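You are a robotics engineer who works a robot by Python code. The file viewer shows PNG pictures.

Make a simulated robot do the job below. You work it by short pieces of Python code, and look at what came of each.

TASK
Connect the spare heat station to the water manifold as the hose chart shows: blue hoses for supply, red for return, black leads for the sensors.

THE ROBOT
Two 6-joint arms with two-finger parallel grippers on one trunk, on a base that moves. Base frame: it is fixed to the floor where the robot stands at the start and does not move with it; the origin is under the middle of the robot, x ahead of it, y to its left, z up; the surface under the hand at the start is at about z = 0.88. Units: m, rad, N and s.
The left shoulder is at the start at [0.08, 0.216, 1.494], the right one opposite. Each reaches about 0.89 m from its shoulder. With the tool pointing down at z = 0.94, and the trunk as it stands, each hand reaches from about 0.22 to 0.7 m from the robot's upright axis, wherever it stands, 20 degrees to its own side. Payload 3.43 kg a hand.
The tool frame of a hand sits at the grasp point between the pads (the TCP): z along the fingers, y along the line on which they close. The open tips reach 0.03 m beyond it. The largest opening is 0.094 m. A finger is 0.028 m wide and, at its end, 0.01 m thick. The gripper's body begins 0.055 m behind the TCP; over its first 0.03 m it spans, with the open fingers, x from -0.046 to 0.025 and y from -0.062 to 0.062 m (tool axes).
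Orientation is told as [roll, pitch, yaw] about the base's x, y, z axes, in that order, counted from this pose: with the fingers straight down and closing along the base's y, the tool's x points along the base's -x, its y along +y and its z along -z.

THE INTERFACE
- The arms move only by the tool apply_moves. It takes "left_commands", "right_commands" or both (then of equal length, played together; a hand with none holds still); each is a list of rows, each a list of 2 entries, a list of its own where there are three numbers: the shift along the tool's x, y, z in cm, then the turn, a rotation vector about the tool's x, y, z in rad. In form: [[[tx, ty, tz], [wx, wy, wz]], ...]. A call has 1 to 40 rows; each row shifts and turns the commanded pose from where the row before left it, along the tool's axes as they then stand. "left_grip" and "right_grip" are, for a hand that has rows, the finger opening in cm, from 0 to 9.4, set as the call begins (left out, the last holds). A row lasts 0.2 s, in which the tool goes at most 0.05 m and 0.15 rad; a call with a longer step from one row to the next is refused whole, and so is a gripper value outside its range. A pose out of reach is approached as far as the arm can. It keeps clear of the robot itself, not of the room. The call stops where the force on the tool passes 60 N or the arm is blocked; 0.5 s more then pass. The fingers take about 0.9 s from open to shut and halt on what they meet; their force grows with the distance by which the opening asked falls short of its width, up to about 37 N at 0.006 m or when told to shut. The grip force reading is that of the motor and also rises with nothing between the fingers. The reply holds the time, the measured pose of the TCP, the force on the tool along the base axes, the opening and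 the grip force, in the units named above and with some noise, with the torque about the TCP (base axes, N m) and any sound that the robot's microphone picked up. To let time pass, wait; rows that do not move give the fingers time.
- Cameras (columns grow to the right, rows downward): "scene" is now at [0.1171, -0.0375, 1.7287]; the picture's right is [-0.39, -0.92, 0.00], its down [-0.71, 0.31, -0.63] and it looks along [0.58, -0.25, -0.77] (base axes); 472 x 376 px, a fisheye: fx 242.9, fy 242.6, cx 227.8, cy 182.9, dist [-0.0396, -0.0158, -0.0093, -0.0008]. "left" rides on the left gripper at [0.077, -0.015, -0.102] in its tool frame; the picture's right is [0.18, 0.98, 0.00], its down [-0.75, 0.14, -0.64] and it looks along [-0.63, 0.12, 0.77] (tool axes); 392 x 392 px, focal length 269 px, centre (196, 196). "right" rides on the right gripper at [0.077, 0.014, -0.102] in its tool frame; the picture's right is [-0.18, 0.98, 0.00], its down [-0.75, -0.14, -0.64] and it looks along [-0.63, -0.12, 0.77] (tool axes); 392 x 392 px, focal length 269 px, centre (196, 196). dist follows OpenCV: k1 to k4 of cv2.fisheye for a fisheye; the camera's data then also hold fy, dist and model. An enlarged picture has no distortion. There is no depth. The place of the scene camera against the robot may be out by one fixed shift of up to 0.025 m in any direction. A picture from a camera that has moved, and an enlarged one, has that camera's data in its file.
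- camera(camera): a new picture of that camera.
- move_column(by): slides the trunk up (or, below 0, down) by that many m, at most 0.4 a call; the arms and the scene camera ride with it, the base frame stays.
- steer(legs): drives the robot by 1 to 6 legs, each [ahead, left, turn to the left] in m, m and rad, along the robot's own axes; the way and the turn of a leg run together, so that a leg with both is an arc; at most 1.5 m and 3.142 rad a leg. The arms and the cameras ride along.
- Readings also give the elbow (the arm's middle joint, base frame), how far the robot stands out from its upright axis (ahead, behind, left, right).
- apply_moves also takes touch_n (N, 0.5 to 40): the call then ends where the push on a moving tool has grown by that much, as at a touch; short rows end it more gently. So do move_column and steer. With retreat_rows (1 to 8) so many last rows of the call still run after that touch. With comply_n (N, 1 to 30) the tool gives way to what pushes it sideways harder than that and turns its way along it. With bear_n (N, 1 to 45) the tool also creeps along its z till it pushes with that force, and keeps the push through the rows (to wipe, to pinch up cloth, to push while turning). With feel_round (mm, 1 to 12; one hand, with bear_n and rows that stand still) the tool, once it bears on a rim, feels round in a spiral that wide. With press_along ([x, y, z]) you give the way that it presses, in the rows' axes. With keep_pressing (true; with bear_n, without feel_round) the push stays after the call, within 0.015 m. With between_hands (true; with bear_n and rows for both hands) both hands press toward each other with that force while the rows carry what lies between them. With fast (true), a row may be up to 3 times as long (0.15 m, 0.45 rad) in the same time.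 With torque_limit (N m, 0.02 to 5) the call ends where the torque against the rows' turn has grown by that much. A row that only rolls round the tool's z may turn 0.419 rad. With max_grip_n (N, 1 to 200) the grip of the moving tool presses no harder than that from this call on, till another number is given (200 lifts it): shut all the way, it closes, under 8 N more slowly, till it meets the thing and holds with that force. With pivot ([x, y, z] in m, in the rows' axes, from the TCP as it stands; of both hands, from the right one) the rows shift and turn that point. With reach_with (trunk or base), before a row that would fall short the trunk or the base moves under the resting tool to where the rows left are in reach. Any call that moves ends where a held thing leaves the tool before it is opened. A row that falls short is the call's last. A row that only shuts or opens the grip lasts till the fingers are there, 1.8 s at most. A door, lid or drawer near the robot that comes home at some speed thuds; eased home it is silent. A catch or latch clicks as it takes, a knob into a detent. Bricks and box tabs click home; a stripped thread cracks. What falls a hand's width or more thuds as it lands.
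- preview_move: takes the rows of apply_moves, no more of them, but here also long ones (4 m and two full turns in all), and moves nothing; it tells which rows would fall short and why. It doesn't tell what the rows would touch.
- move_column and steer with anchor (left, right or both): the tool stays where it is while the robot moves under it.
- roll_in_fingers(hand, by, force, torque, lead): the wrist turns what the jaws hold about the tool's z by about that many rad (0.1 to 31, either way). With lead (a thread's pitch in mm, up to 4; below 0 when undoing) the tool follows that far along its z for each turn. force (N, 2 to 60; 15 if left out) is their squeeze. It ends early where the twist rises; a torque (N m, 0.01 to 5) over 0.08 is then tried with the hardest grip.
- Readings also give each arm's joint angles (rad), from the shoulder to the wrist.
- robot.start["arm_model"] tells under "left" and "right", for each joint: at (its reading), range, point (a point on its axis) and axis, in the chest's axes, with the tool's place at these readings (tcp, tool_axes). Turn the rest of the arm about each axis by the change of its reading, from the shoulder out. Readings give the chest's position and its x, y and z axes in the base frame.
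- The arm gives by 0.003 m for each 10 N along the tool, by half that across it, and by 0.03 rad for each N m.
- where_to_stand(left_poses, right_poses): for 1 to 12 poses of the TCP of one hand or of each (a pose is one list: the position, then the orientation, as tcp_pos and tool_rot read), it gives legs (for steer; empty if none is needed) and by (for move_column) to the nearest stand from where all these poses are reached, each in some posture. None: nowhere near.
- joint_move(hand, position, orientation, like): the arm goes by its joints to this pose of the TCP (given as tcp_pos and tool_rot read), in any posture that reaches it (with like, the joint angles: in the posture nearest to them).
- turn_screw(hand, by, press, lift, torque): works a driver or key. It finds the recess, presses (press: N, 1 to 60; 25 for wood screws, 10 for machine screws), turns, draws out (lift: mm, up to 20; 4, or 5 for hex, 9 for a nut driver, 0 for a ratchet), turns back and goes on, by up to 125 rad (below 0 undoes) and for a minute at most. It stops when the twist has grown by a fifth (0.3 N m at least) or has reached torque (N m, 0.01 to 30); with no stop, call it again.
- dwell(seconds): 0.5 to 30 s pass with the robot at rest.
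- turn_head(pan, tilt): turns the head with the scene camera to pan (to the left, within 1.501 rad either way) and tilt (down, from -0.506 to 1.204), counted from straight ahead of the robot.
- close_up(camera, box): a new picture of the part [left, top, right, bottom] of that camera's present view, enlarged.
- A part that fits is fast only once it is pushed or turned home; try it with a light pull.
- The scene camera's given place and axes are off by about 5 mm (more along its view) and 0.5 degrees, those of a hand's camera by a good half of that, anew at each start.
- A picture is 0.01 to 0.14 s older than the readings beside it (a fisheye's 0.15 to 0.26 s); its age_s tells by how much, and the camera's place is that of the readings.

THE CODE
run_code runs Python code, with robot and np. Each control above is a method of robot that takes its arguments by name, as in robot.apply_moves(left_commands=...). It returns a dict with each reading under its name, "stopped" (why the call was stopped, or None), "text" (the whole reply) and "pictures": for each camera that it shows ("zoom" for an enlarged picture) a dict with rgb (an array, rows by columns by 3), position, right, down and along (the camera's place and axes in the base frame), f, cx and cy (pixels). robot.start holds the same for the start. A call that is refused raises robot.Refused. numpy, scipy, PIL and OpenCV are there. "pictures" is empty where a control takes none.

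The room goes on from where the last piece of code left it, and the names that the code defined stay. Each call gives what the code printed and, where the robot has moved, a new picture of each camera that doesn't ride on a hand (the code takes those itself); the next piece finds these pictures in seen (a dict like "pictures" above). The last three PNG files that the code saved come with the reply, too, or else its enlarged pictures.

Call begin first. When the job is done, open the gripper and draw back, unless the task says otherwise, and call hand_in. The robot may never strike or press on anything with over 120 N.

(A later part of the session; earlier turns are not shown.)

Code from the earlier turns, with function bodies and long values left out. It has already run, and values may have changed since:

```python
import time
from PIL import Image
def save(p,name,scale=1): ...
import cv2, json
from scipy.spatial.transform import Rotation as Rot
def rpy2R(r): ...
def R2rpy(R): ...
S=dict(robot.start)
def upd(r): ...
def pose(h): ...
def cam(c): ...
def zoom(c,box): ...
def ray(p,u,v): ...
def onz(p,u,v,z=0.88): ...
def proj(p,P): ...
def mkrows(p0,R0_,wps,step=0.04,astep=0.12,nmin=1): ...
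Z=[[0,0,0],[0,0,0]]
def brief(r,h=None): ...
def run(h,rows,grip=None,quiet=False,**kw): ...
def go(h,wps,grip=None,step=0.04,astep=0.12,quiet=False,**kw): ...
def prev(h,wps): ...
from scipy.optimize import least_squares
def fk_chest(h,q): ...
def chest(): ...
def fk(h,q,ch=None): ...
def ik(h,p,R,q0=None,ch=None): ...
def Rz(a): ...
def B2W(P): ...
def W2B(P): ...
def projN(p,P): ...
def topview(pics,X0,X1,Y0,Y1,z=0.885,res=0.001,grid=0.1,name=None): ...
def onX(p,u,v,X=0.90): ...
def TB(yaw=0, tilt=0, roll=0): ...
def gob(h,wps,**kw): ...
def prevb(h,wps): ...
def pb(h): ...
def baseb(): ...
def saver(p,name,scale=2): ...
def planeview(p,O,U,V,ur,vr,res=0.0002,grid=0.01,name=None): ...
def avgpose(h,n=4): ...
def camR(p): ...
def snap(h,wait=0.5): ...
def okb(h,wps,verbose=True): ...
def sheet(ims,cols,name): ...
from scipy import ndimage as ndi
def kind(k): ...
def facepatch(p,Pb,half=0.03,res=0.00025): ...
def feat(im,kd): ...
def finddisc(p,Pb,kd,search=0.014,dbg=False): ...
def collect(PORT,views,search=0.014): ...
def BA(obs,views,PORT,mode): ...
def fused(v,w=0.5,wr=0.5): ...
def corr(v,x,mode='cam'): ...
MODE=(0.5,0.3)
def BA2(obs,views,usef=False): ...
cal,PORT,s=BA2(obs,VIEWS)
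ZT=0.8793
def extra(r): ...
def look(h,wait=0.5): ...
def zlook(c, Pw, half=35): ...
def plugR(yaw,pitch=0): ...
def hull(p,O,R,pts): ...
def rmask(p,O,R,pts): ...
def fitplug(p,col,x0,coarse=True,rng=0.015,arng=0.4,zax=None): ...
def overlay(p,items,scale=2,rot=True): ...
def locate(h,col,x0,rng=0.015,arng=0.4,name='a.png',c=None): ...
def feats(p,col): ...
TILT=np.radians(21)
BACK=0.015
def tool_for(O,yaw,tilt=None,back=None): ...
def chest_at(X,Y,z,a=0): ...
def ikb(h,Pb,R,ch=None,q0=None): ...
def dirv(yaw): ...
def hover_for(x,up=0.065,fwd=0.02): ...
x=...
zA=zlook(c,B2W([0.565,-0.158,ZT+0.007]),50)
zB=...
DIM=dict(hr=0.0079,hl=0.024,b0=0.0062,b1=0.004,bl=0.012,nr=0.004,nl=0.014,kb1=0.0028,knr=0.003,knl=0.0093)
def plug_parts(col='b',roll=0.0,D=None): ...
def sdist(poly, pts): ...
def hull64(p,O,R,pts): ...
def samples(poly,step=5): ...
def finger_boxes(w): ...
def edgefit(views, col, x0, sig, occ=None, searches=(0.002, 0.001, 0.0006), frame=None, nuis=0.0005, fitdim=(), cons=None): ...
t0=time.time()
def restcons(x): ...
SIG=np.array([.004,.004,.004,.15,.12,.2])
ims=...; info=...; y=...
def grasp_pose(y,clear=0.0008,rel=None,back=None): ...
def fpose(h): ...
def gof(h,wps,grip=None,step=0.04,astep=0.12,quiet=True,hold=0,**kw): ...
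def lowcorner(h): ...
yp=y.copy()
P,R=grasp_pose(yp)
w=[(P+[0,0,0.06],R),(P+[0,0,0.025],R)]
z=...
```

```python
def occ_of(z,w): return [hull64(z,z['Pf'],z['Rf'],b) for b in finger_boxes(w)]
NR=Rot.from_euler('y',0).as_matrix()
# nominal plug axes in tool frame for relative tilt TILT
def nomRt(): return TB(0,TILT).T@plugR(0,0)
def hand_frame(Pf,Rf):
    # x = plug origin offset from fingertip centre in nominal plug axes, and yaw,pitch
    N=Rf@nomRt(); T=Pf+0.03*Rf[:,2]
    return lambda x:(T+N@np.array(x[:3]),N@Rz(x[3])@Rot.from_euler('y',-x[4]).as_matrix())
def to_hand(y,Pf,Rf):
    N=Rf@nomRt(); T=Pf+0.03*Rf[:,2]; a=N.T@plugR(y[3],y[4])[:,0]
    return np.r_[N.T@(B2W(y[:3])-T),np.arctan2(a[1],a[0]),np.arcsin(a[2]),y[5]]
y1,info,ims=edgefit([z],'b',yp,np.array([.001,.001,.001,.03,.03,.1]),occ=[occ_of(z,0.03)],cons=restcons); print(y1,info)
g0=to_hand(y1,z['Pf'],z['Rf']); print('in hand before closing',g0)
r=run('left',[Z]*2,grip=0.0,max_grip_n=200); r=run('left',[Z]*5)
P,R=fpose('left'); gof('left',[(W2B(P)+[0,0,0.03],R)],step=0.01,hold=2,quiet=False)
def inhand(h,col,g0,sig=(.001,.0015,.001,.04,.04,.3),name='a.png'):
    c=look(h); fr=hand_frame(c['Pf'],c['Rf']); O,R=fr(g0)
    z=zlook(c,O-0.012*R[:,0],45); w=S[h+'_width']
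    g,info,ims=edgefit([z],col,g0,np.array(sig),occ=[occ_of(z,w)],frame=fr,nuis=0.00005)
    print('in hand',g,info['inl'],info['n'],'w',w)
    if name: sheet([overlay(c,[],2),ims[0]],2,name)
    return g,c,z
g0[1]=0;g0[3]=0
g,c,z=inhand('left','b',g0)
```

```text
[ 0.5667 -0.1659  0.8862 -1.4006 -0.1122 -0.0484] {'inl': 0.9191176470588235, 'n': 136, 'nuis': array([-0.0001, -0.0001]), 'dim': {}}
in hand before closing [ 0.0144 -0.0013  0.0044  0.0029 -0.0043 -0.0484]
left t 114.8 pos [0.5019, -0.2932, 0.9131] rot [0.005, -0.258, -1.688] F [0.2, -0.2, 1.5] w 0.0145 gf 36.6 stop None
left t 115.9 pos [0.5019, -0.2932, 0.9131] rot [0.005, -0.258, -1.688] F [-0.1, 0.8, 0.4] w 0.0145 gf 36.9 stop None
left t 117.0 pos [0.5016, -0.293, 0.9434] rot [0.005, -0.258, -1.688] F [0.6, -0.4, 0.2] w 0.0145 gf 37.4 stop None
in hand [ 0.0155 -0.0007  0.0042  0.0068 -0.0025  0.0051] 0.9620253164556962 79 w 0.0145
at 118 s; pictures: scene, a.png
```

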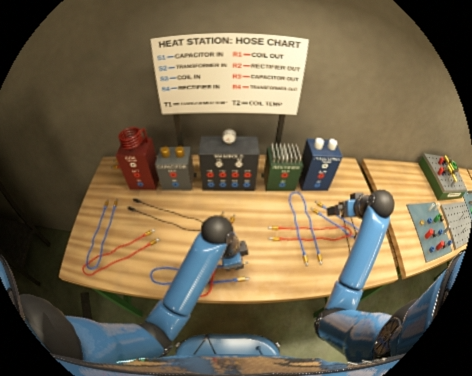

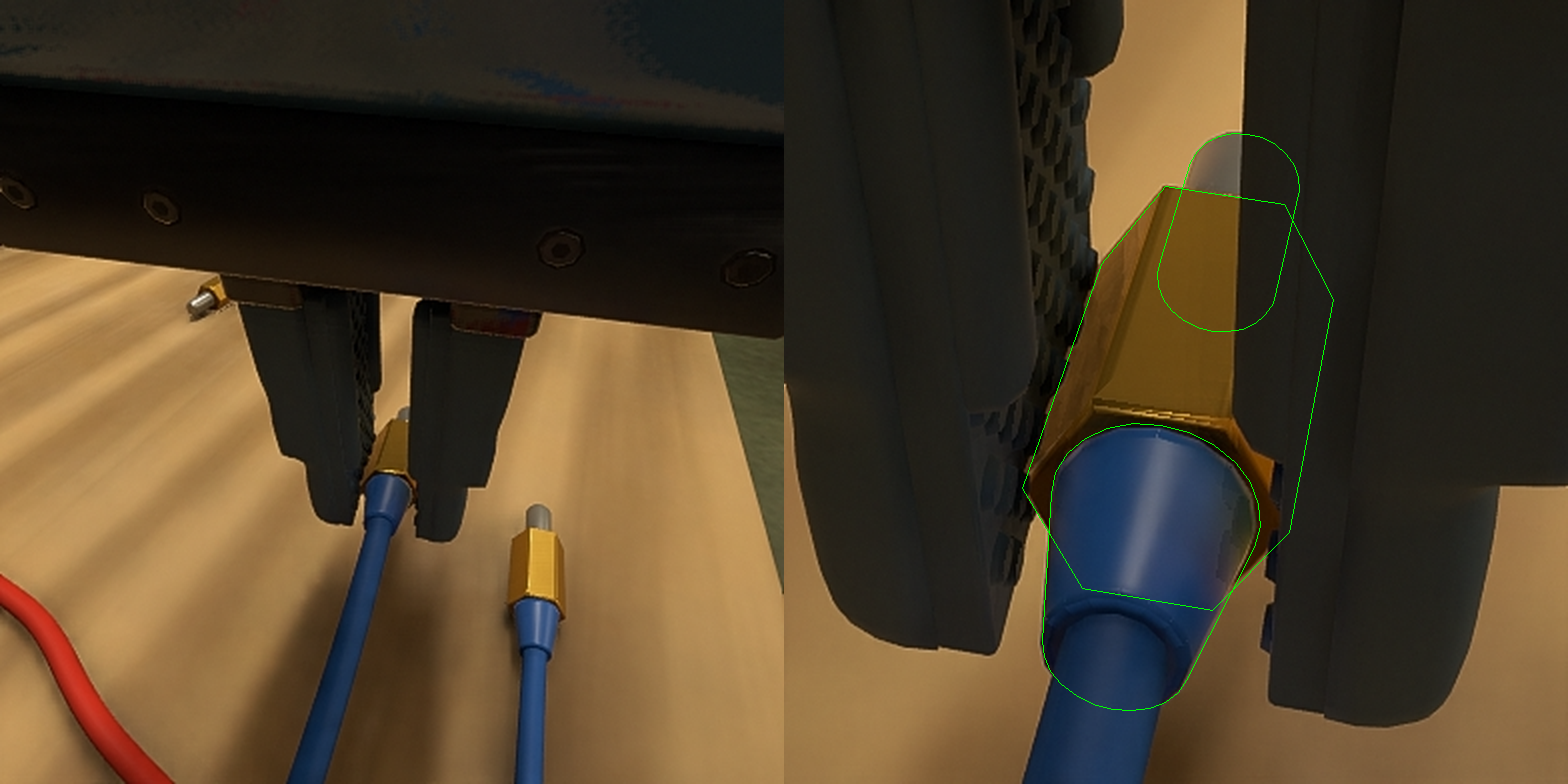

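```python
def tool_for_plug(g,Ob,yaw=0.0,pitch=0.0):
    # tool pose (bench position, world R) that puts the held plug's origin at Ob with that direction
    Rp=plugR(yaw,pitch); Nt=nomRt(); Rt=Nt@Rz(g[3])@Rot.from_euler('y',-g[4]).as_matrix(); Ot=np.array([0,0,0.03])+Nt@g[:3]
    R=Rp@Rt.T; return np.array(Ob)-W2B(R@Ot),R
def plug_now(h,g):
    P,R=fpose(h); O,Rp=hand_frame(P,R)(g); a=W2B(Rp[:,0]); return W2B(O),np.arctan2(a[1],a[0]),np.arcsin(a[2])
def ring_pts(r): c=np.arange(36)*np.pi/18; return np.c_[np.zeros(36),r*np.cos(c),r*np.sin(c)]
def portview(h,col,g,k,name='a.png',half=45):
    c=look(h); O,R=hand_frame(c['Pf'],c['Rf'])(g); z=zlook(c,(B2W(PORT[k])+O)/2,half)
    it=[(O,R,plug_parts(col,g[5]),(0,255,0)),(B2W(PORT[k]),plugR(0,0),[ring_pts(0.0125),ring_pts(0.0043 if col!='k' else 0.0033)],(255,255,0))]
    if name: sheet([overlay(c,it,2),overlay(z,it,2)],2,name)
    return c,z
k='cap_in'
w=[tool_for_plug(g,[0.60,-0.13,0.95],-1.1),tool_for_plug(g,[0.72,0.03,0.95],-0.3),tool_for_plug(g,PORT[k]+[-0.07,0,0.015]),tool_for_plug(g,PORT[k]+[-0.03,0,0])]
if okb('left',w):
    gof('left',w,step=0.025,astep=0.1,hold=2,quiet=False)
    print(plug_now('left',g),PORT[k])
    c,z=portview('left','b',g,k)
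```

```text
left t 122.4 pos [0.8262, -0.1452, 0.9413] rot [-0.001, -0.369, -0.292] F [0.1, 0.6, 0.3] w 0.0146 gf 36.4 stop None
(array([0.8601, 0.0902, 0.9176]), np.float64(-0.0029564729407527647), np.float64(0.0005317792037841905)) [0.8904 0.0912 0.9193]
at 123 s; pictures: scene, a.png
```

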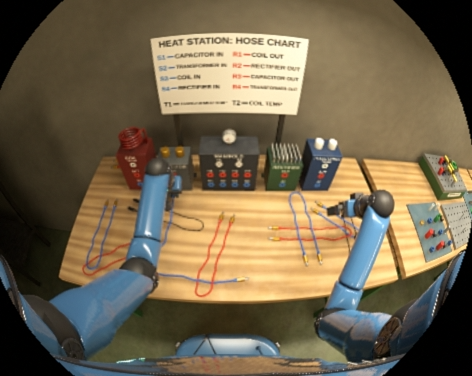

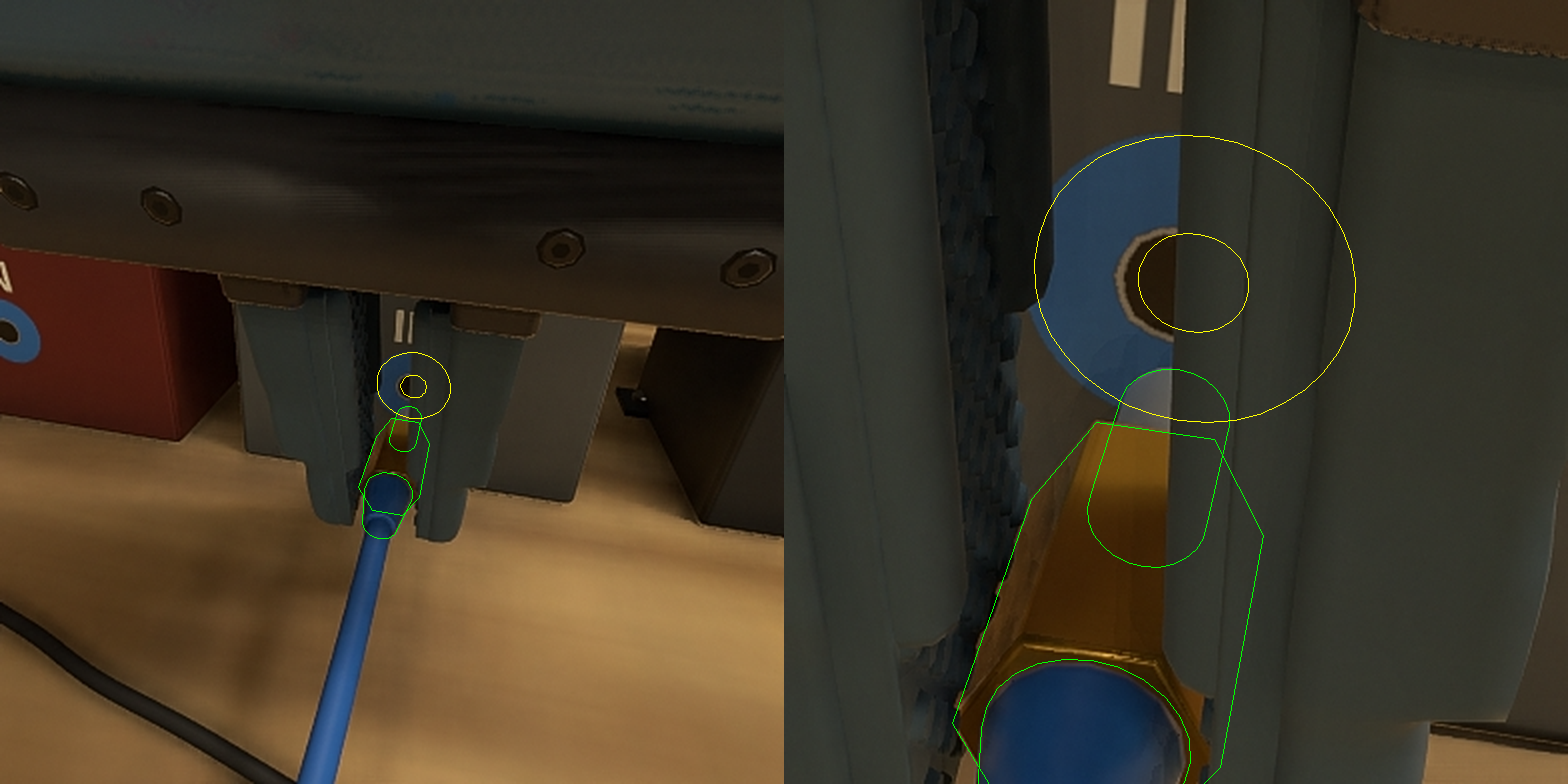

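```python
def fitport(z,k,g,col,w,dbg=None):
    res=0.0001; half=0.019; Pb=PORT[k]; kd=kind(k)
    im,a=facepatch(z,Pb,half,res)
    O,R=hand_frame(z['Pf'],z['Rf'])(g)
    occ=np.zeros(z['rgb'].shape[:2],np.uint8)
    for hh in occ_of(z,w-0.0012)+[hull64(z,O,R,p_) for p_ in plug_parts(col,g[5])]: cv2.fillConvexPoly(occ,np.round(hh).astype(np.int32),255)
    occ=cv2.dilate(occ,np.ones((9,9),np.uint8))
    zz=dict(z); zz['rgb']=np.dstack([255-occ]*3); valid=(facepatch(zz,Pb,half,res)[0][...,0]>250).astype(np.float32)
    f=feat(im,kd); rr=np.hypot(*np.meshgrid(a,a))
    m1=(valid>0)&(rr>0.007)&(rr<0.0105); m0=(valid>0)&(((rr>0.0145)&(rr<0.016))|(rr<0.0025))
    if m1.sum()<200: print('port hidden'); return None
    hi=np.median(f[m1]); lo=np.percentile(f[m0],40) if m0.sum()>100 else 0.3*hi
    F=np.clip((f-lo)/(hi-lo),0,1); F=np.clip((F-0.5)*2.5+0.5,0,1)
    rin=0.0036 if kd=='w' else 0.0050
    t=np.arange(-0.0145,0.01451,res); r2=np.hypot(*np.meshgrid(t,t)); T=((r2>rin)&(r2<0.01255)).astype(np.float32)
    m=cv2.matchTemplate(((F-0.5)*valid).astype(np.float32),T,cv2.TM_CCORR); m=cv2.GaussianBlur(m,(0,0),1.5); _,sc,_,loc=cv2.minMaxLoc(m)
    cc=np.array(loc)+len(t)//2; d=np.array([0,-a[cc[0]],-a[cc[1]]])
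    Tm=((np.hypot(*np.meshgrid(a-a[cc[0]],a-a[cc[1]]))>rin)&(np.hypot(*np.meshgrid(a-a[cc[0]],a-a[cc[1]]))<0.01255))
    q=sc/(0.5*np.sum(Tm*valid)+1)
    vis=np.clip(im*(0.5+1.0*valid[...,None]),0,255).astype(np.uint8).copy()
    for r_ in(rin,0.01255): cv2.circle(vis,(int(cc[0]),int(cc[1])),int(round(r_/res)),(255,255,0),1)
    return d,q,Image.fromarray(vis),np.sum(Tm*valid)/np.sum(Tm)
def aim(h,col,g,k,name='a.png'):
    c,z=portview(h,col,g,k,None); w=S[h+'_width']; fr=hand_frame(c['Pf'],c['Rf'])
    g2,info,ims=edgefit([z],col,g,np.array([.0005,.0005,.0005,.02,.02,.1]),occ=[occ_of(z,w)],frame=fr,nuis=0.00005,searches=(0.0012,0.0006))
    res=fitport(z,k,g2,col,w)
    if res is None: sheet([overlay(c,[],2),ims[0]],2,name); return g2,None,c
    d,q,vis,fr_=res
    O,R=fr(g2); nl=DIM['knl'] if col=='k' else DIM['nl']; tip=W2B(O+nl*R[:,0]); a=W2B(R[:,0])
    err=PORT[k]+d-tip
    print('g',g2,'inl %.2f'%info['inl'],'| port off',d,'q %.2f vis %.2f'%(q,fr_),'| port-tip',err,'yaw %.3f pitch %.3f'%(np.arctan2(a[1],a[0]),np.arcsin(a[2])))
    if name: sheet([overlay(c,[],2).resize((500,500),Image.LANCZOS),ims[0].resize((500,500),Image.LANCZOS),vis.resize((500,500))],3,name)
    return g2,err,c
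def shift(h,db,step=0.002,hold=2,quiet=True,grip=None,**kw):
    P,R=pose(h); d=R.T@B2W(db); n=max(1,int(np.ceil(np.linalg.norm(d)/step-1e-9)))
    return run(h,[[list(map(float,d/n*100)),[0,0,0]]]*n+[Z]*hold,grip,quiet,**kw)
g,err,c=aim('left','b',g,k,'a.png')
shift('left',[err[0]-0.007,err[1],err[2]])
g,err,c=aim('left','b',g,k,'b.png')
```

```text
g [ 0.0155 -0.0007  0.0042  0.0007  0.0025  0.0253] inl 0.96 | port off [ 0.      0.001  -0.0002] q 0.85 vis 0.37 | port-tip [0.0159 0.0022 0.0013] yaw -0.009 pitch 0.006
g [ 0.0156 -0.0007  0.0042  0.0046  0.0055  0.0242] inl 1.00 | port off [ 0.      0.0009 -0.0002] q 0.95 vis 0.27 | port-tip [ 0.0073  0.0005 -0.001 ] yaw -0.005 pitch 0.009
at 126 s; pictures: scene, a.png, b.png
```

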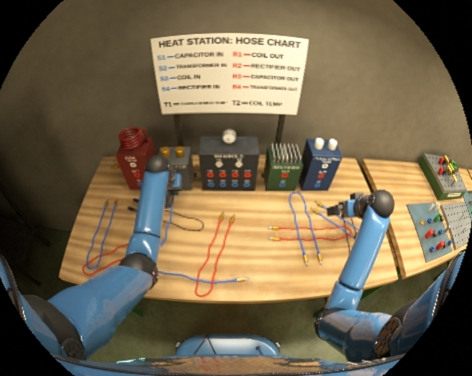

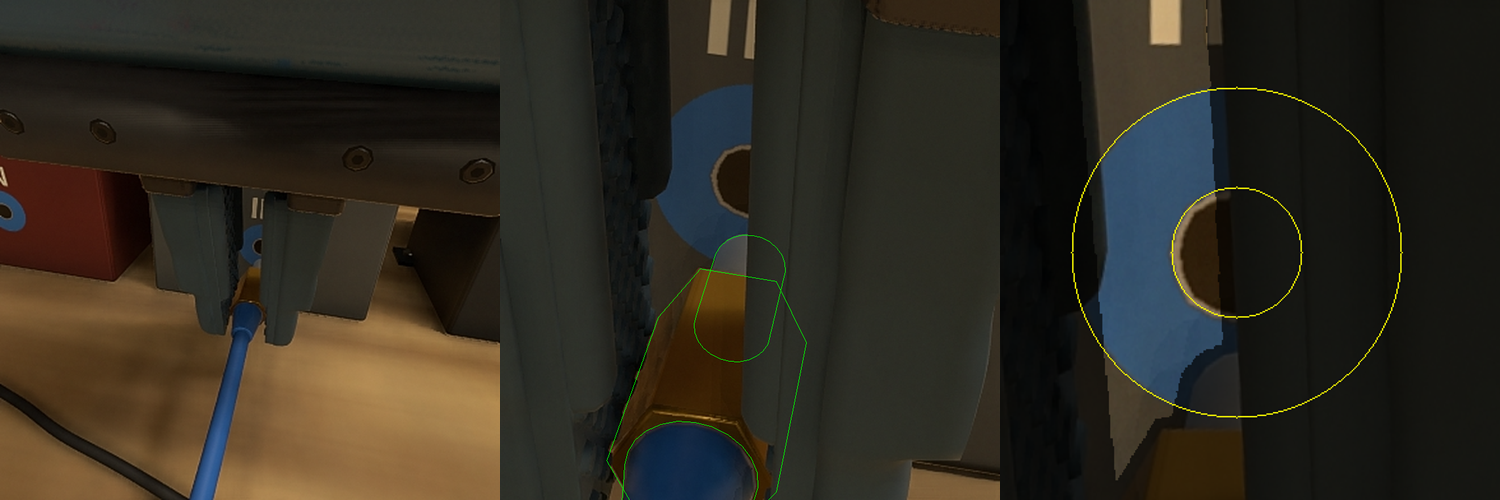

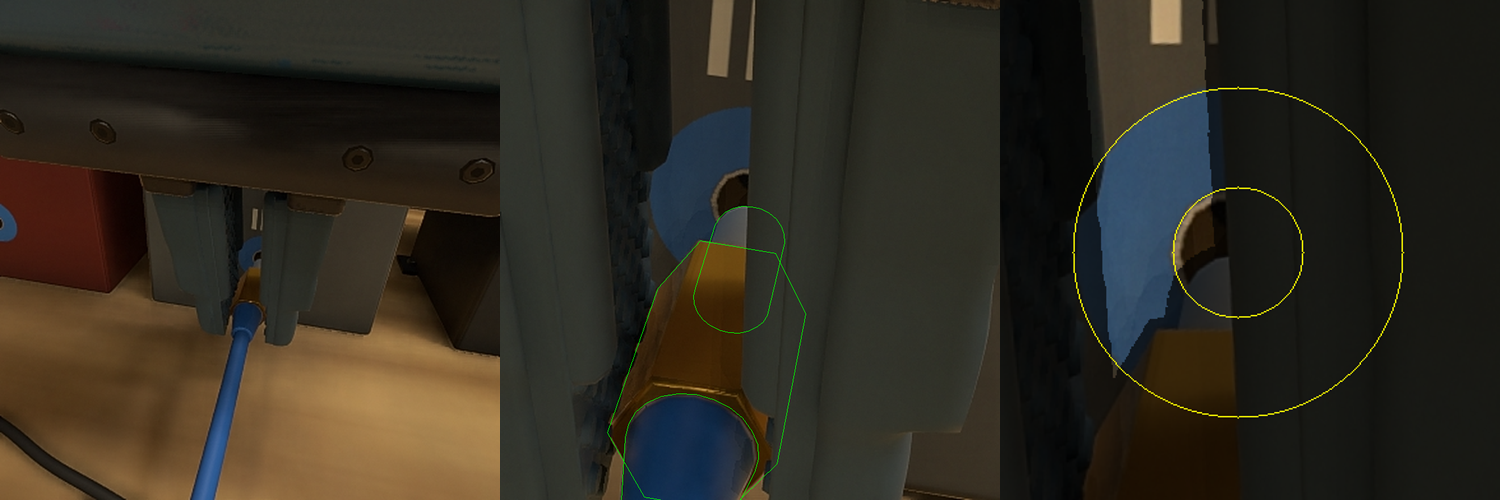

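```python
def Fb(h): return W2B(S[h+'_force'])
def st(h,g,k):
    O,yw,pt=plug_now(h,g); print('  O-port',(O-PORT[k])*1000,'yaw %.3f pitch %.3f'%(yw,pt),'F',Fb(h).round(1),'M',W2B(S[h+'_moment']).round(2),'w',S[h+'_width']); return O-PORT[k]
shift('left',[0.003,0.0004,-0.0007]); st('left',g,k)
for i in range(11):
    r=shift('left',[0.002,0,0],hold=3); d=st('left',g,k)
    if Fb('left')[0]<-12 or r['stopped']: break
c,z=portview('left','b',g,k)
```

```text
O-port [-17.7189   0.981    0.5168] yaw -0.005 pitch 0.008 F [-0.7  0.6 -0.4] M [ 0.01 -0.01 -0.01] w 0.0145
  O-port [-15.0627   0.996   -0.4685] yaw -0.005 pitch 0.009 F [0.5 0.1 0.5] M [-0.06  0.01  0.01] w 0.0145
  O-port [-14.5416   1.4882  -1.1935] yaw -0.005 pitch 0.008 F [-0.7 -1.  -0.4] M [ 0.01 -0.02  0.01] w 0.0145
  O-port [-11.6207   0.907   -0.2553] yaw -0.006 pitch 0.007 F [-0.7 -0.  -1.7] M [0.   0.06 0.03] w 0.0145
  O-port [-10.3789   1.1295   0.1879] yaw -0.007 pitch 0.006 F [-2.3 -1.2 -1.2] M [-0.06  0.09 -0.03] w 0.0145
  O-port [-9.6835  1.1173  0.2608] yaw -0.006 pitch 0.005 F [-4.3 -0.2 -0.2] M [ 0.01  0.11 -0.02] w 0.0145
  O-port [-6.8054  0.5948  0.3516] yaw -0.006 pitch 0.005 F [-3.3 -0.3 -1.3] M [ 0.02  0.12 -0.03] w 0.0145
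  O-port [-6.1781  0.8147  0.0616] yaw -0.006 pitch 0.004 F [-4.8 -0.2 -0.9] M [-0.01  0.14  0.02] w 0.0145
  O-port [-6.0531  0.6857  0.1077] yaw -0.006 pitch 0.001 F [-7.4  0.8 -0.8] M [ 0.04  0.19 -0.03] w 0.0145
  O-port [-4.612   0.4085 -0.0645] yaw -0.006 pitch -0.003 F [-10.6  -0.1  -0.7] M [0.01 0.25 0.02] w 0.0145
  O-port [-4.0132 -0.1535  0.0384] yaw -0.007 pitch -0.004 F [-13.7  -0.2   0. ] M [0.   0.31 0.01] w 0.0145
at 136 s; pictures: scene, a.png
```

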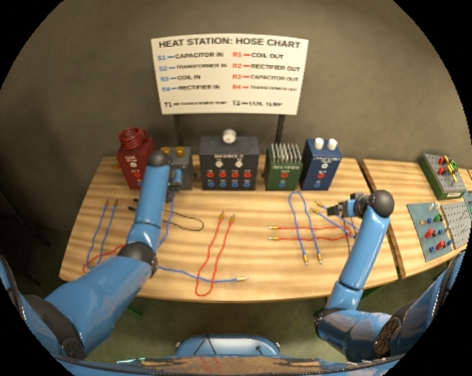

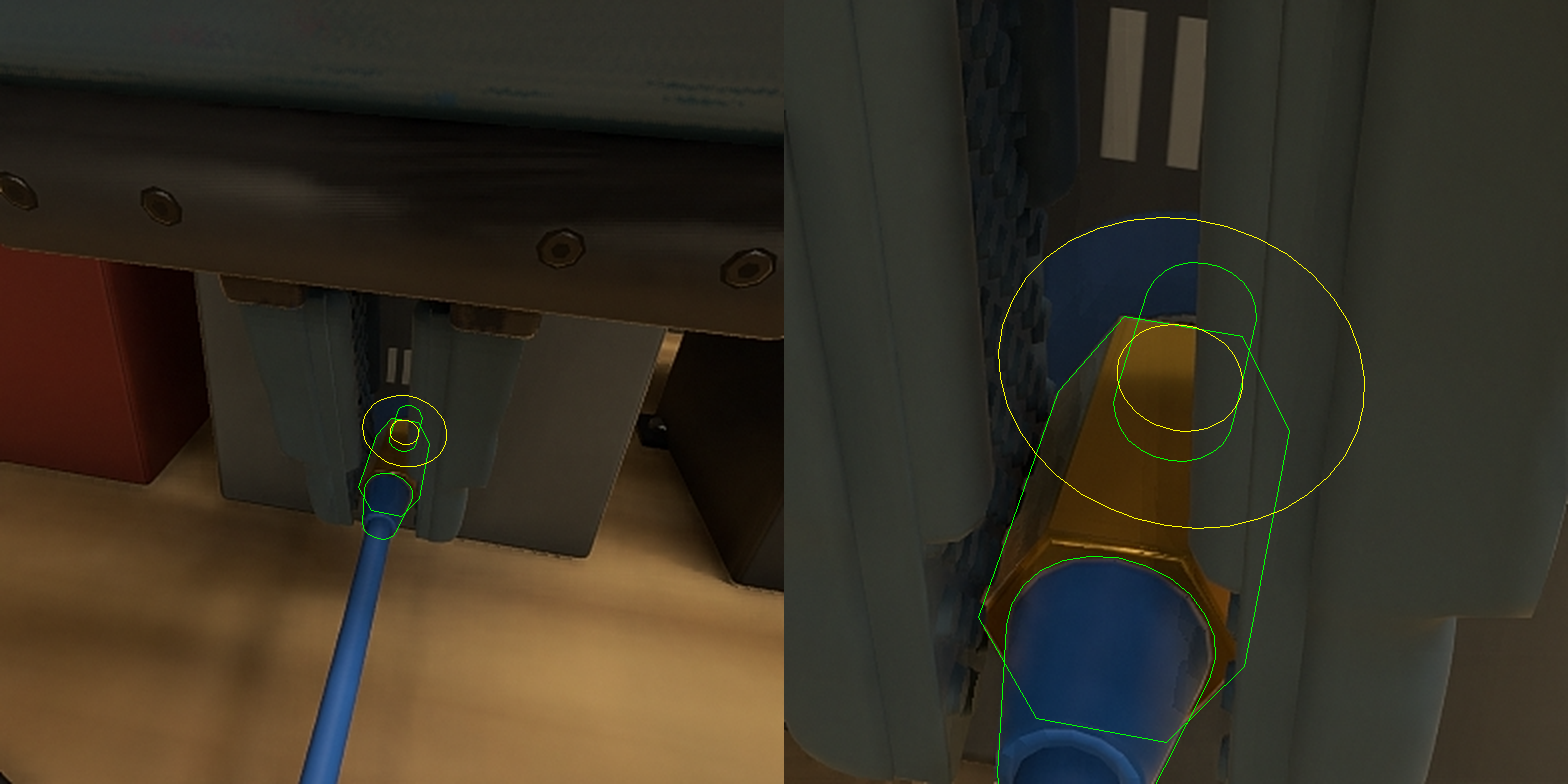

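```python
for i in range(8):
    r=shift('left',[0.0015,0,0],hold=3); d=st('left',g,k)
    if Fb('left')[0]<-27 or r['stopped'] or 'click' in r['text']: break
c,z=portview('left','b',g,k)
```

```text
O-port [-3.7948 -0.1627 -0.0453] yaw -0.007 pitch -0.006 F [-14.8   0.3   0.1] M [ 0.    0.31 -0.01] w 0.0145
   >> heard: snap
  O-port [ 0.5589  0.7368 -0.1645] yaw -0.006 pitch -0.003 F [-11.5  -0.8  -0.4] M [-0.04  0.28  0.02] w 0.0145
  O-port [ 0.5459  0.867  -0.1871] yaw -0.004 pitch -0.004 F [-12.6  -0.1  -0.7] M [-0.04  0.28  0.02] w 0.0145
  O-port [0.4061 0.1339 0.1487] yaw -0.004 pitch -0.007 F [-18.   -0.5  -0.6] M [-0.01  0.36  0.04] w 0.0145
  O-port [0.5745 0.6125 0.4552] yaw -0.005 pitch -0.009 F [-21.1   0.2   0.7] M [-0.    0.37  0.06] w 0.0145
  O-port [ 0.0663  1.0622 -0.0785] yaw -0.004 pitch -0.014 F [-23.6  -0.5   0.5] M [-0.02  0.41  0.03] w 0.0145
  O-port [0.7536 0.1907 0.0556] yaw -0.004 pitch -0.015 F [-26.1  -0.7   1.8] M [-0.03  0.44  0.04] w 0.0145
  O-port [ 0.987 -0.81   0.1  ] yaw -0.005 pitch -0.020 F [-28.1  -0.3   2. ] M [-0.    0.54  0.06] w 0.0145
at 144 s; pictures: scene, a.png
```

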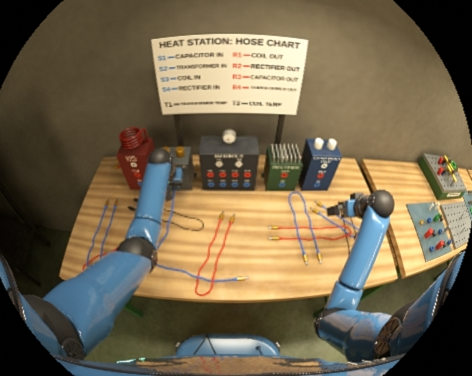

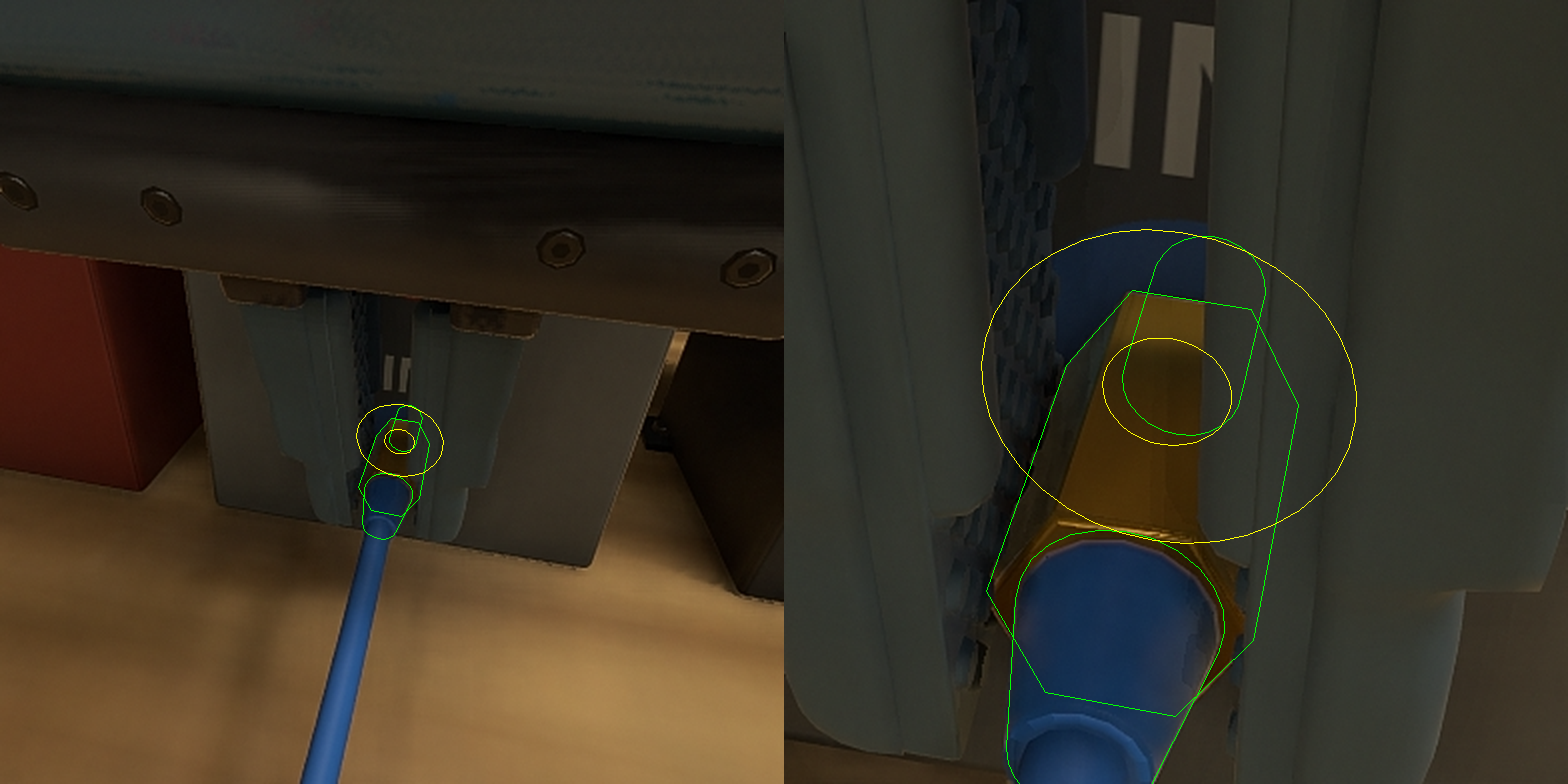

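```python
shift('left',[-0.009,0,0],hold=3); st('left',g,k)
for i in range(8):
    r=shift('left',[-0.0015,0,0],hold=3); d=st('left',g,k)
    if Fb('left')[0]>3.5: break
shift('left',[0.002,0,0],hold=3); st('left',g,k)
run('left',[Z]*3,grip=2.8)
shift('left',[-0.02,0,0.03],step=0.01,hold=0); shift('left',[-0.02,0,0.04],step=0.02)
c=look('left'); z=zlook(c,B2W(PORT[k]-[0.012,0,0]),45)
it=[(B2W(PORT[k]),plugR(0,0),plug_parts('b')[:2],(0,255,0))]
sheet([overlay(c,[],2),overlay(z,it,2)],2,'a.png')
```

```text
O-port [-0.0203  0.4428  0.1831] yaw -0.004 pitch -0.006 F [-11.   -0.3  -0.7] M [0.01 0.35 0.05] w 0.0145
  O-port [ 1.424   1.141  -0.0804] yaw -0.004 pitch -0.002 F [-7.2 -0.9 -1.3] M [0.01 0.24 0.04] w 0.0145
  O-port [ 0.9015  1.0867 -0.8332] yaw -0.004 pitch 0.000 F [-4.7  0.3 -0.2] M [-0.01  0.23  0.03] w 0.0145
  O-port [0.3754 1.4715 0.0717] yaw -0.004 pitch 0.005 F [-1.3  0.4 -2.2] M [0.   0.14 0.02] w 0.0145
  O-port [ 0.9245  0.8034 -0.8307] yaw -0.006 pitch 0.007 F [ 1.1 -0.2 -1.9] M [0.02 0.1  0.02] w 0.0145
  O-port [0.4897 1.6293 0.1512] yaw -0.007 pitch 0.011 F [ 6.2 -1.6 -1.7] M [ 0.    0.   -0.01] w 0.0145
  O-port [ 0.5639  1.3063 -0.0741] yaw -0.009 pitch 0.009 F [ 1.5 -1.8 -2.3] M [-0.05  0.01 -0.06] w 0.0145
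left t 152.4 pos [0.8545, -0.1518, 0.9436] rot [-0.004, -0.369, -0.286] F [0.2, -0.2, -0.2] w 0.0283 gf 0.0 stop None
at 155 s; pictures: scene, a.png
```

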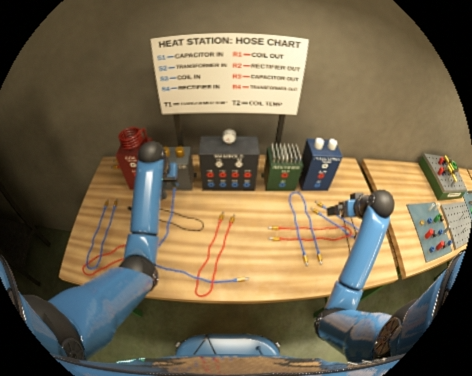

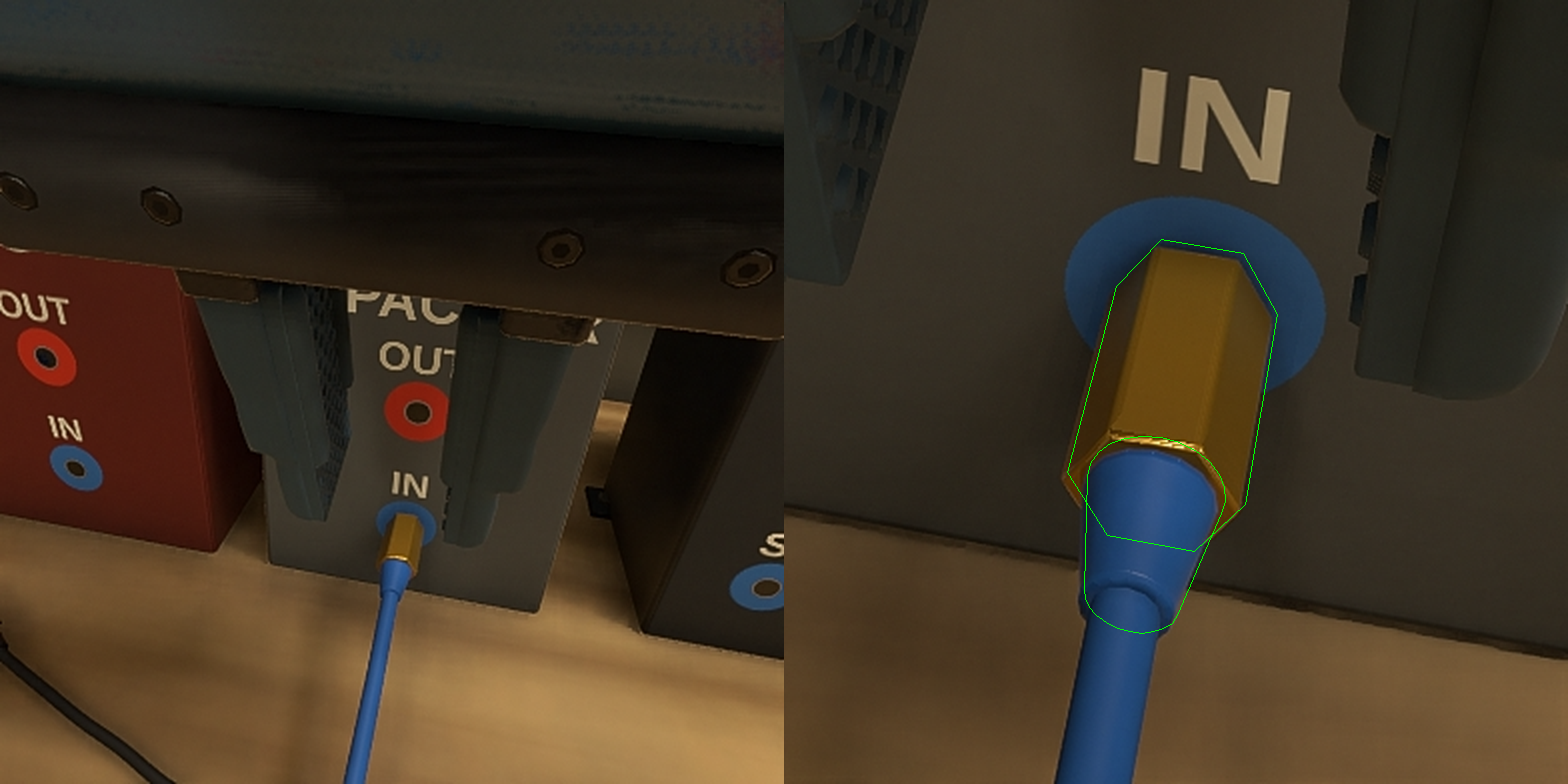

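```python
def heard(r):
    return ' '.join(l for l in r['text'].split('\n') if l.startswith('heard'))
def survey(name='a.png',X0=0.42,X1=1.0,Y0=-0.8,Y1=0.56,res=0.001):
    p=cam('scene'); zs=[]
    for Yc in np.arange(Y1-0.2,Y0,-0.32):
        uv=np.array([proj(p,B2W([x,y,ZT])) for x in (0.45,0.7,0.95) for y in (Yc-0.2,Yc+0.2)])
        lo=uv.min(0); hi=uv.max(0); cc=(lo+hi)/2; hf=max(hi-lo)/2
        b=np.r_[cc-hf,cc+hf]; b=np.clip(b,0,[472,376,472,376]); zs.append(zoom('scene',b))
    ps=[]
    for z in [p]+zs:
        z=dict(z); z['position']=z['position']+B2W([-0.009,0,0]); ps.append(z)
    return topview(ps,X0,X1,Y0,Y1,z=ZT+0.006,res=res,name=name)
def find(h,col,x0,up=0.06,fwd=0.008,name='a.png',grip=3.0,via=(),rng=0.015,arng=0.4,move=True):
    if move:
        w=list(via)+[hover_for(x0,up,fwd)]
        if not okb(h,w): return None
        gof(h,w,grip=grip,hold=1)
    c=look(h); x,q=fitplug(c,col,x0,True,rng,arng)
    if np.linalg.norm(x[:2]-np.array(x0[:2]))>rng*1.6+0.005: print('coarse fit strayed',x,q); saver(c,name); return None
    z=zlook(c,B2W([x[0]-0.012*np.cos(x[2]),x[1]-0.012*np.sin(x[2]),ZT+0.007]),55)
    x2,q2=fitplug(z,col,x,False); best=None
    for pt,ro in ((0,0),(-0.1,0),(0,0.5)):
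        xs=[x2[0]+pt*0.02*np.cos(x2[2]),x2[1]+pt*0.02*np.sin(x2[2]),ZT+0.007,x2[2],pt,ro]
        res=edgefit([z],col,xs,SIG,searches=(0.0025,0.0015,0.001,0.0006),cons=restcons,occ=[occ_of(z,S[h+'_width'])])
        if best is None or res[1]['inl']>best[1]['inl']: best=res
        if best[1]['inl']>0.9: break
    y,info,ims=best; print('found',y,'inl %.2f n %d'%(info['inl'],info['n']),'q %.2f %.2f'%(q,q2))
    P,R=grasp_pose(y); fb=[(B2W(P),R,[b[b[:,2]>0] for b in finger_boxes(0.029)],(255,0,255))]
    sheet([overlay(c,fb,2).resize((600,600),Image.LANCZOS),ims[0].resize((600,600),Image.LANCZOS)],2,name)
    return y if info['inl']>0.7 else None
def grab(h,col,y,name='b.png',grip=2.9,lift=0.03):
    P,R=grasp_pose(y)
    w=[(P+[0,0,0.035],R),(P+[0,0,0.012],R)]
    if not okb(h,w+[(P,R)]): return None
    gof(h,w,grip=grip,hold=2,step=0.02)
    r=gof(h,[(P-[0,0,0.001],R)],step=0.002,touch_n=3)
    low=lowcorner(h); c=look(h); print('low %.4f'%low,'touch' if r['stopped'] else '',Fb(h).round(1))
    z=zlook(c,B2W(y[:3]),55)
    y1,info,ims=edgefit([z],col,y,np.array([.001,.001,.001,.04,.03,.15]),occ=[occ_of(z,S[h+'_width'])],cons=restcons)
    g0=to_hand(y1,z['Pf'],z['Rf']); print('before closing',g0,'inl %.2f'%info['inl'])
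    if g0[2]<-0.0005 or abs(g0[1])>0.005 or info['inl']<0.6:
        sheet([overlay(c,[],2),ims[0]],2,name); print('NOT CLOSED'); return None
    dx=g0[0]-BACK; dy=g0[1]+0.0005*(1 if h=='left' else 0)
    if abs(dx)>0.001 or abs(dy)>0.0015:
        shift(h,Rz(y[3])@[dx,dy,0.0003]); g0[0]-=dx
    run(h,[Z]*7,grip=0.0,quiet=True)
    shift(h,[0,0,lift],step=0.01)
    g0[1]=0; g0[3]=0
    g,c,z=inhand(h,col,g0,name=name)
    if not 0.011<S[h+'_width']<0.0165: print('BAD WIDTH'); return None
    return g
def carry(h,col,g,k,via,name='a.png'):
    w=[tool_for_plug(g,*v) for v in via]+[tool_for_plug(g,PORT[k]+[-0.06,0,0.012]),tool_for_plug(g,PORT[k]+[-0.03,0,0])]
    if not okb(h,w): return None
    r=gof(h,w,step=0.025,astep=0.1,hold=2)
    print('carried; F',Fb(h).round(1),'w',S[h+'_width'],r['stopped'])
    if r['stopped']: return None
    return g
def insert(h,col,g,k,name='c.png',fmax=26):
    g,err,c=aim(h,col,g,k,None)
    if err is None or np.linalg.norm(err[1:])>0.006: print('AIM DOUBT'); aim(h,col,g,k,name); return False
    shift(h,[err[0]-0.008,err[1],err[2]])
    g,err,c=aim(h,col,g,k,name)
    if err is None or np.linalg.norm(err[1:])>0.003: print('AIM DOUBT'); return False
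    shift(h,[err[0]-0.003,err[1]*0.8,err[2]*0.8])
    nl=DIM['knl'] if col=='k' else DIM['nl']; snapd=False; log=[]
    for i in range(26):
        r=shift(h,[0.002,0,0],hold=2); O,_,_=plug_now(h,g); d=(O-PORT[k]); F=Fb(h); log.append('%.1f:%.0f(%.0f,%.0f)'%(d[0]*1000,-F[0],F[1],F[2]))
        if 'snap' in heard(r) or 'click' in heard(r): snapd=True; break
        if r['stopped'] or -F[0]>fmax or (-F[0]>10 and d[0]<-nl+0.003): break
    print(' '.join(log))
    if not snapd: print('NO SNAP'); return False
    if -F[0]<6: shift(h,[0.003,0,0],hold=3)
    st(h,g,k)
    return finish(h,col,g,k)
def finish(h,col,g,k):
    F=Fb(h); shift(h,[min(0,F[0])/2200,0,0],hold=3)
    for i in range(8):
        r=shift(h,[-0.0013,0,0],hold=3); F=Fb(h)
        if F[0]>3: break
    d=st(h,g,k); held=F[0]>3 and d[0]>-0.002
    print('pull test','HELD' if held else 'FAILED')
    if not held: return False
    shift(h,[F[0]/2200,0,0],hold=2)
    run(h,[Z]*3,grip=2.7,quiet=True)
    shift(h,[-0.012,0,0.03],step=0.01,hold=0); shift(h,[-0.02,0,0.04],step=0.02)
    DONE[k]=col
    return True
DONE={'cap_in':'b'}
gof('left',[([0.70,0.30,1.04],TB(0,0.5))])
survey('b.png')
```

```text
at 157 s; pictures: scene, b.png
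```

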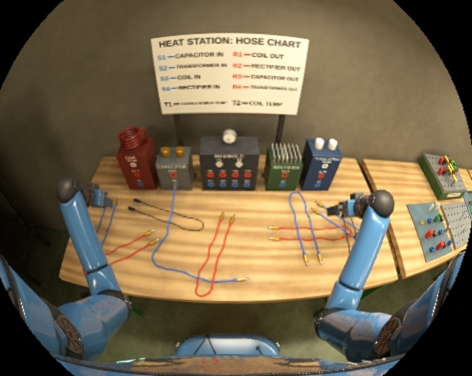

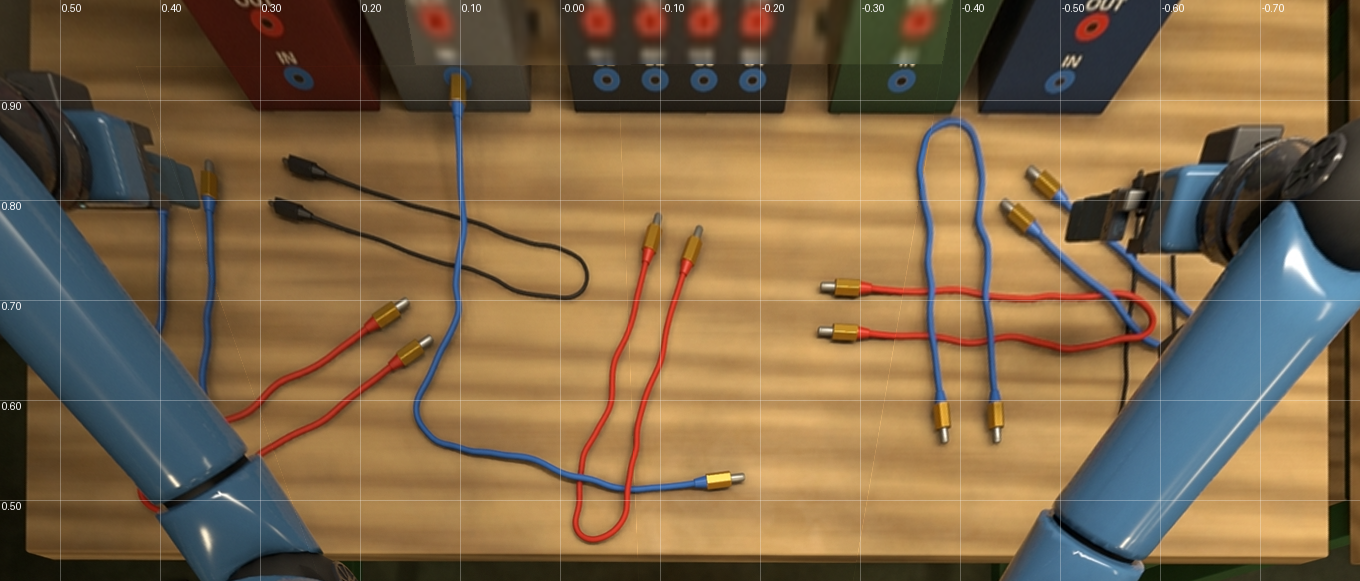

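```python
y=find('left','b',[0.521,-0.171,-1.48],via=[([0.62,0.05,1.0],TB(-0.7,0.45))])
g=grab('left','b',y) if y is not None else None
```

```text
found [ 0.5224 -0.17    0.886  -1.436  -0.0043 -0.0082] inl 0.97 n 152 q 0.07 0.32
   >> stopped in row 7 (left hand): the force on the tool changed by as much as was asked; the commanded pose now lies on the row's line, as far along as the tool got
low 0.0000 touch [-0.2 -0.9  0.6]
before closing [ 0.0156  0.0008  0.0015 -0.0022  0.0014  0.    ] inl 0.94
in hand [ 0.0161 -0.0007  0.0006 -0.0062  0.0048  0.0243] 0.9887640449438202 89 w 0.0147
at 169 s; pictures: scene, a.png, b.png
```

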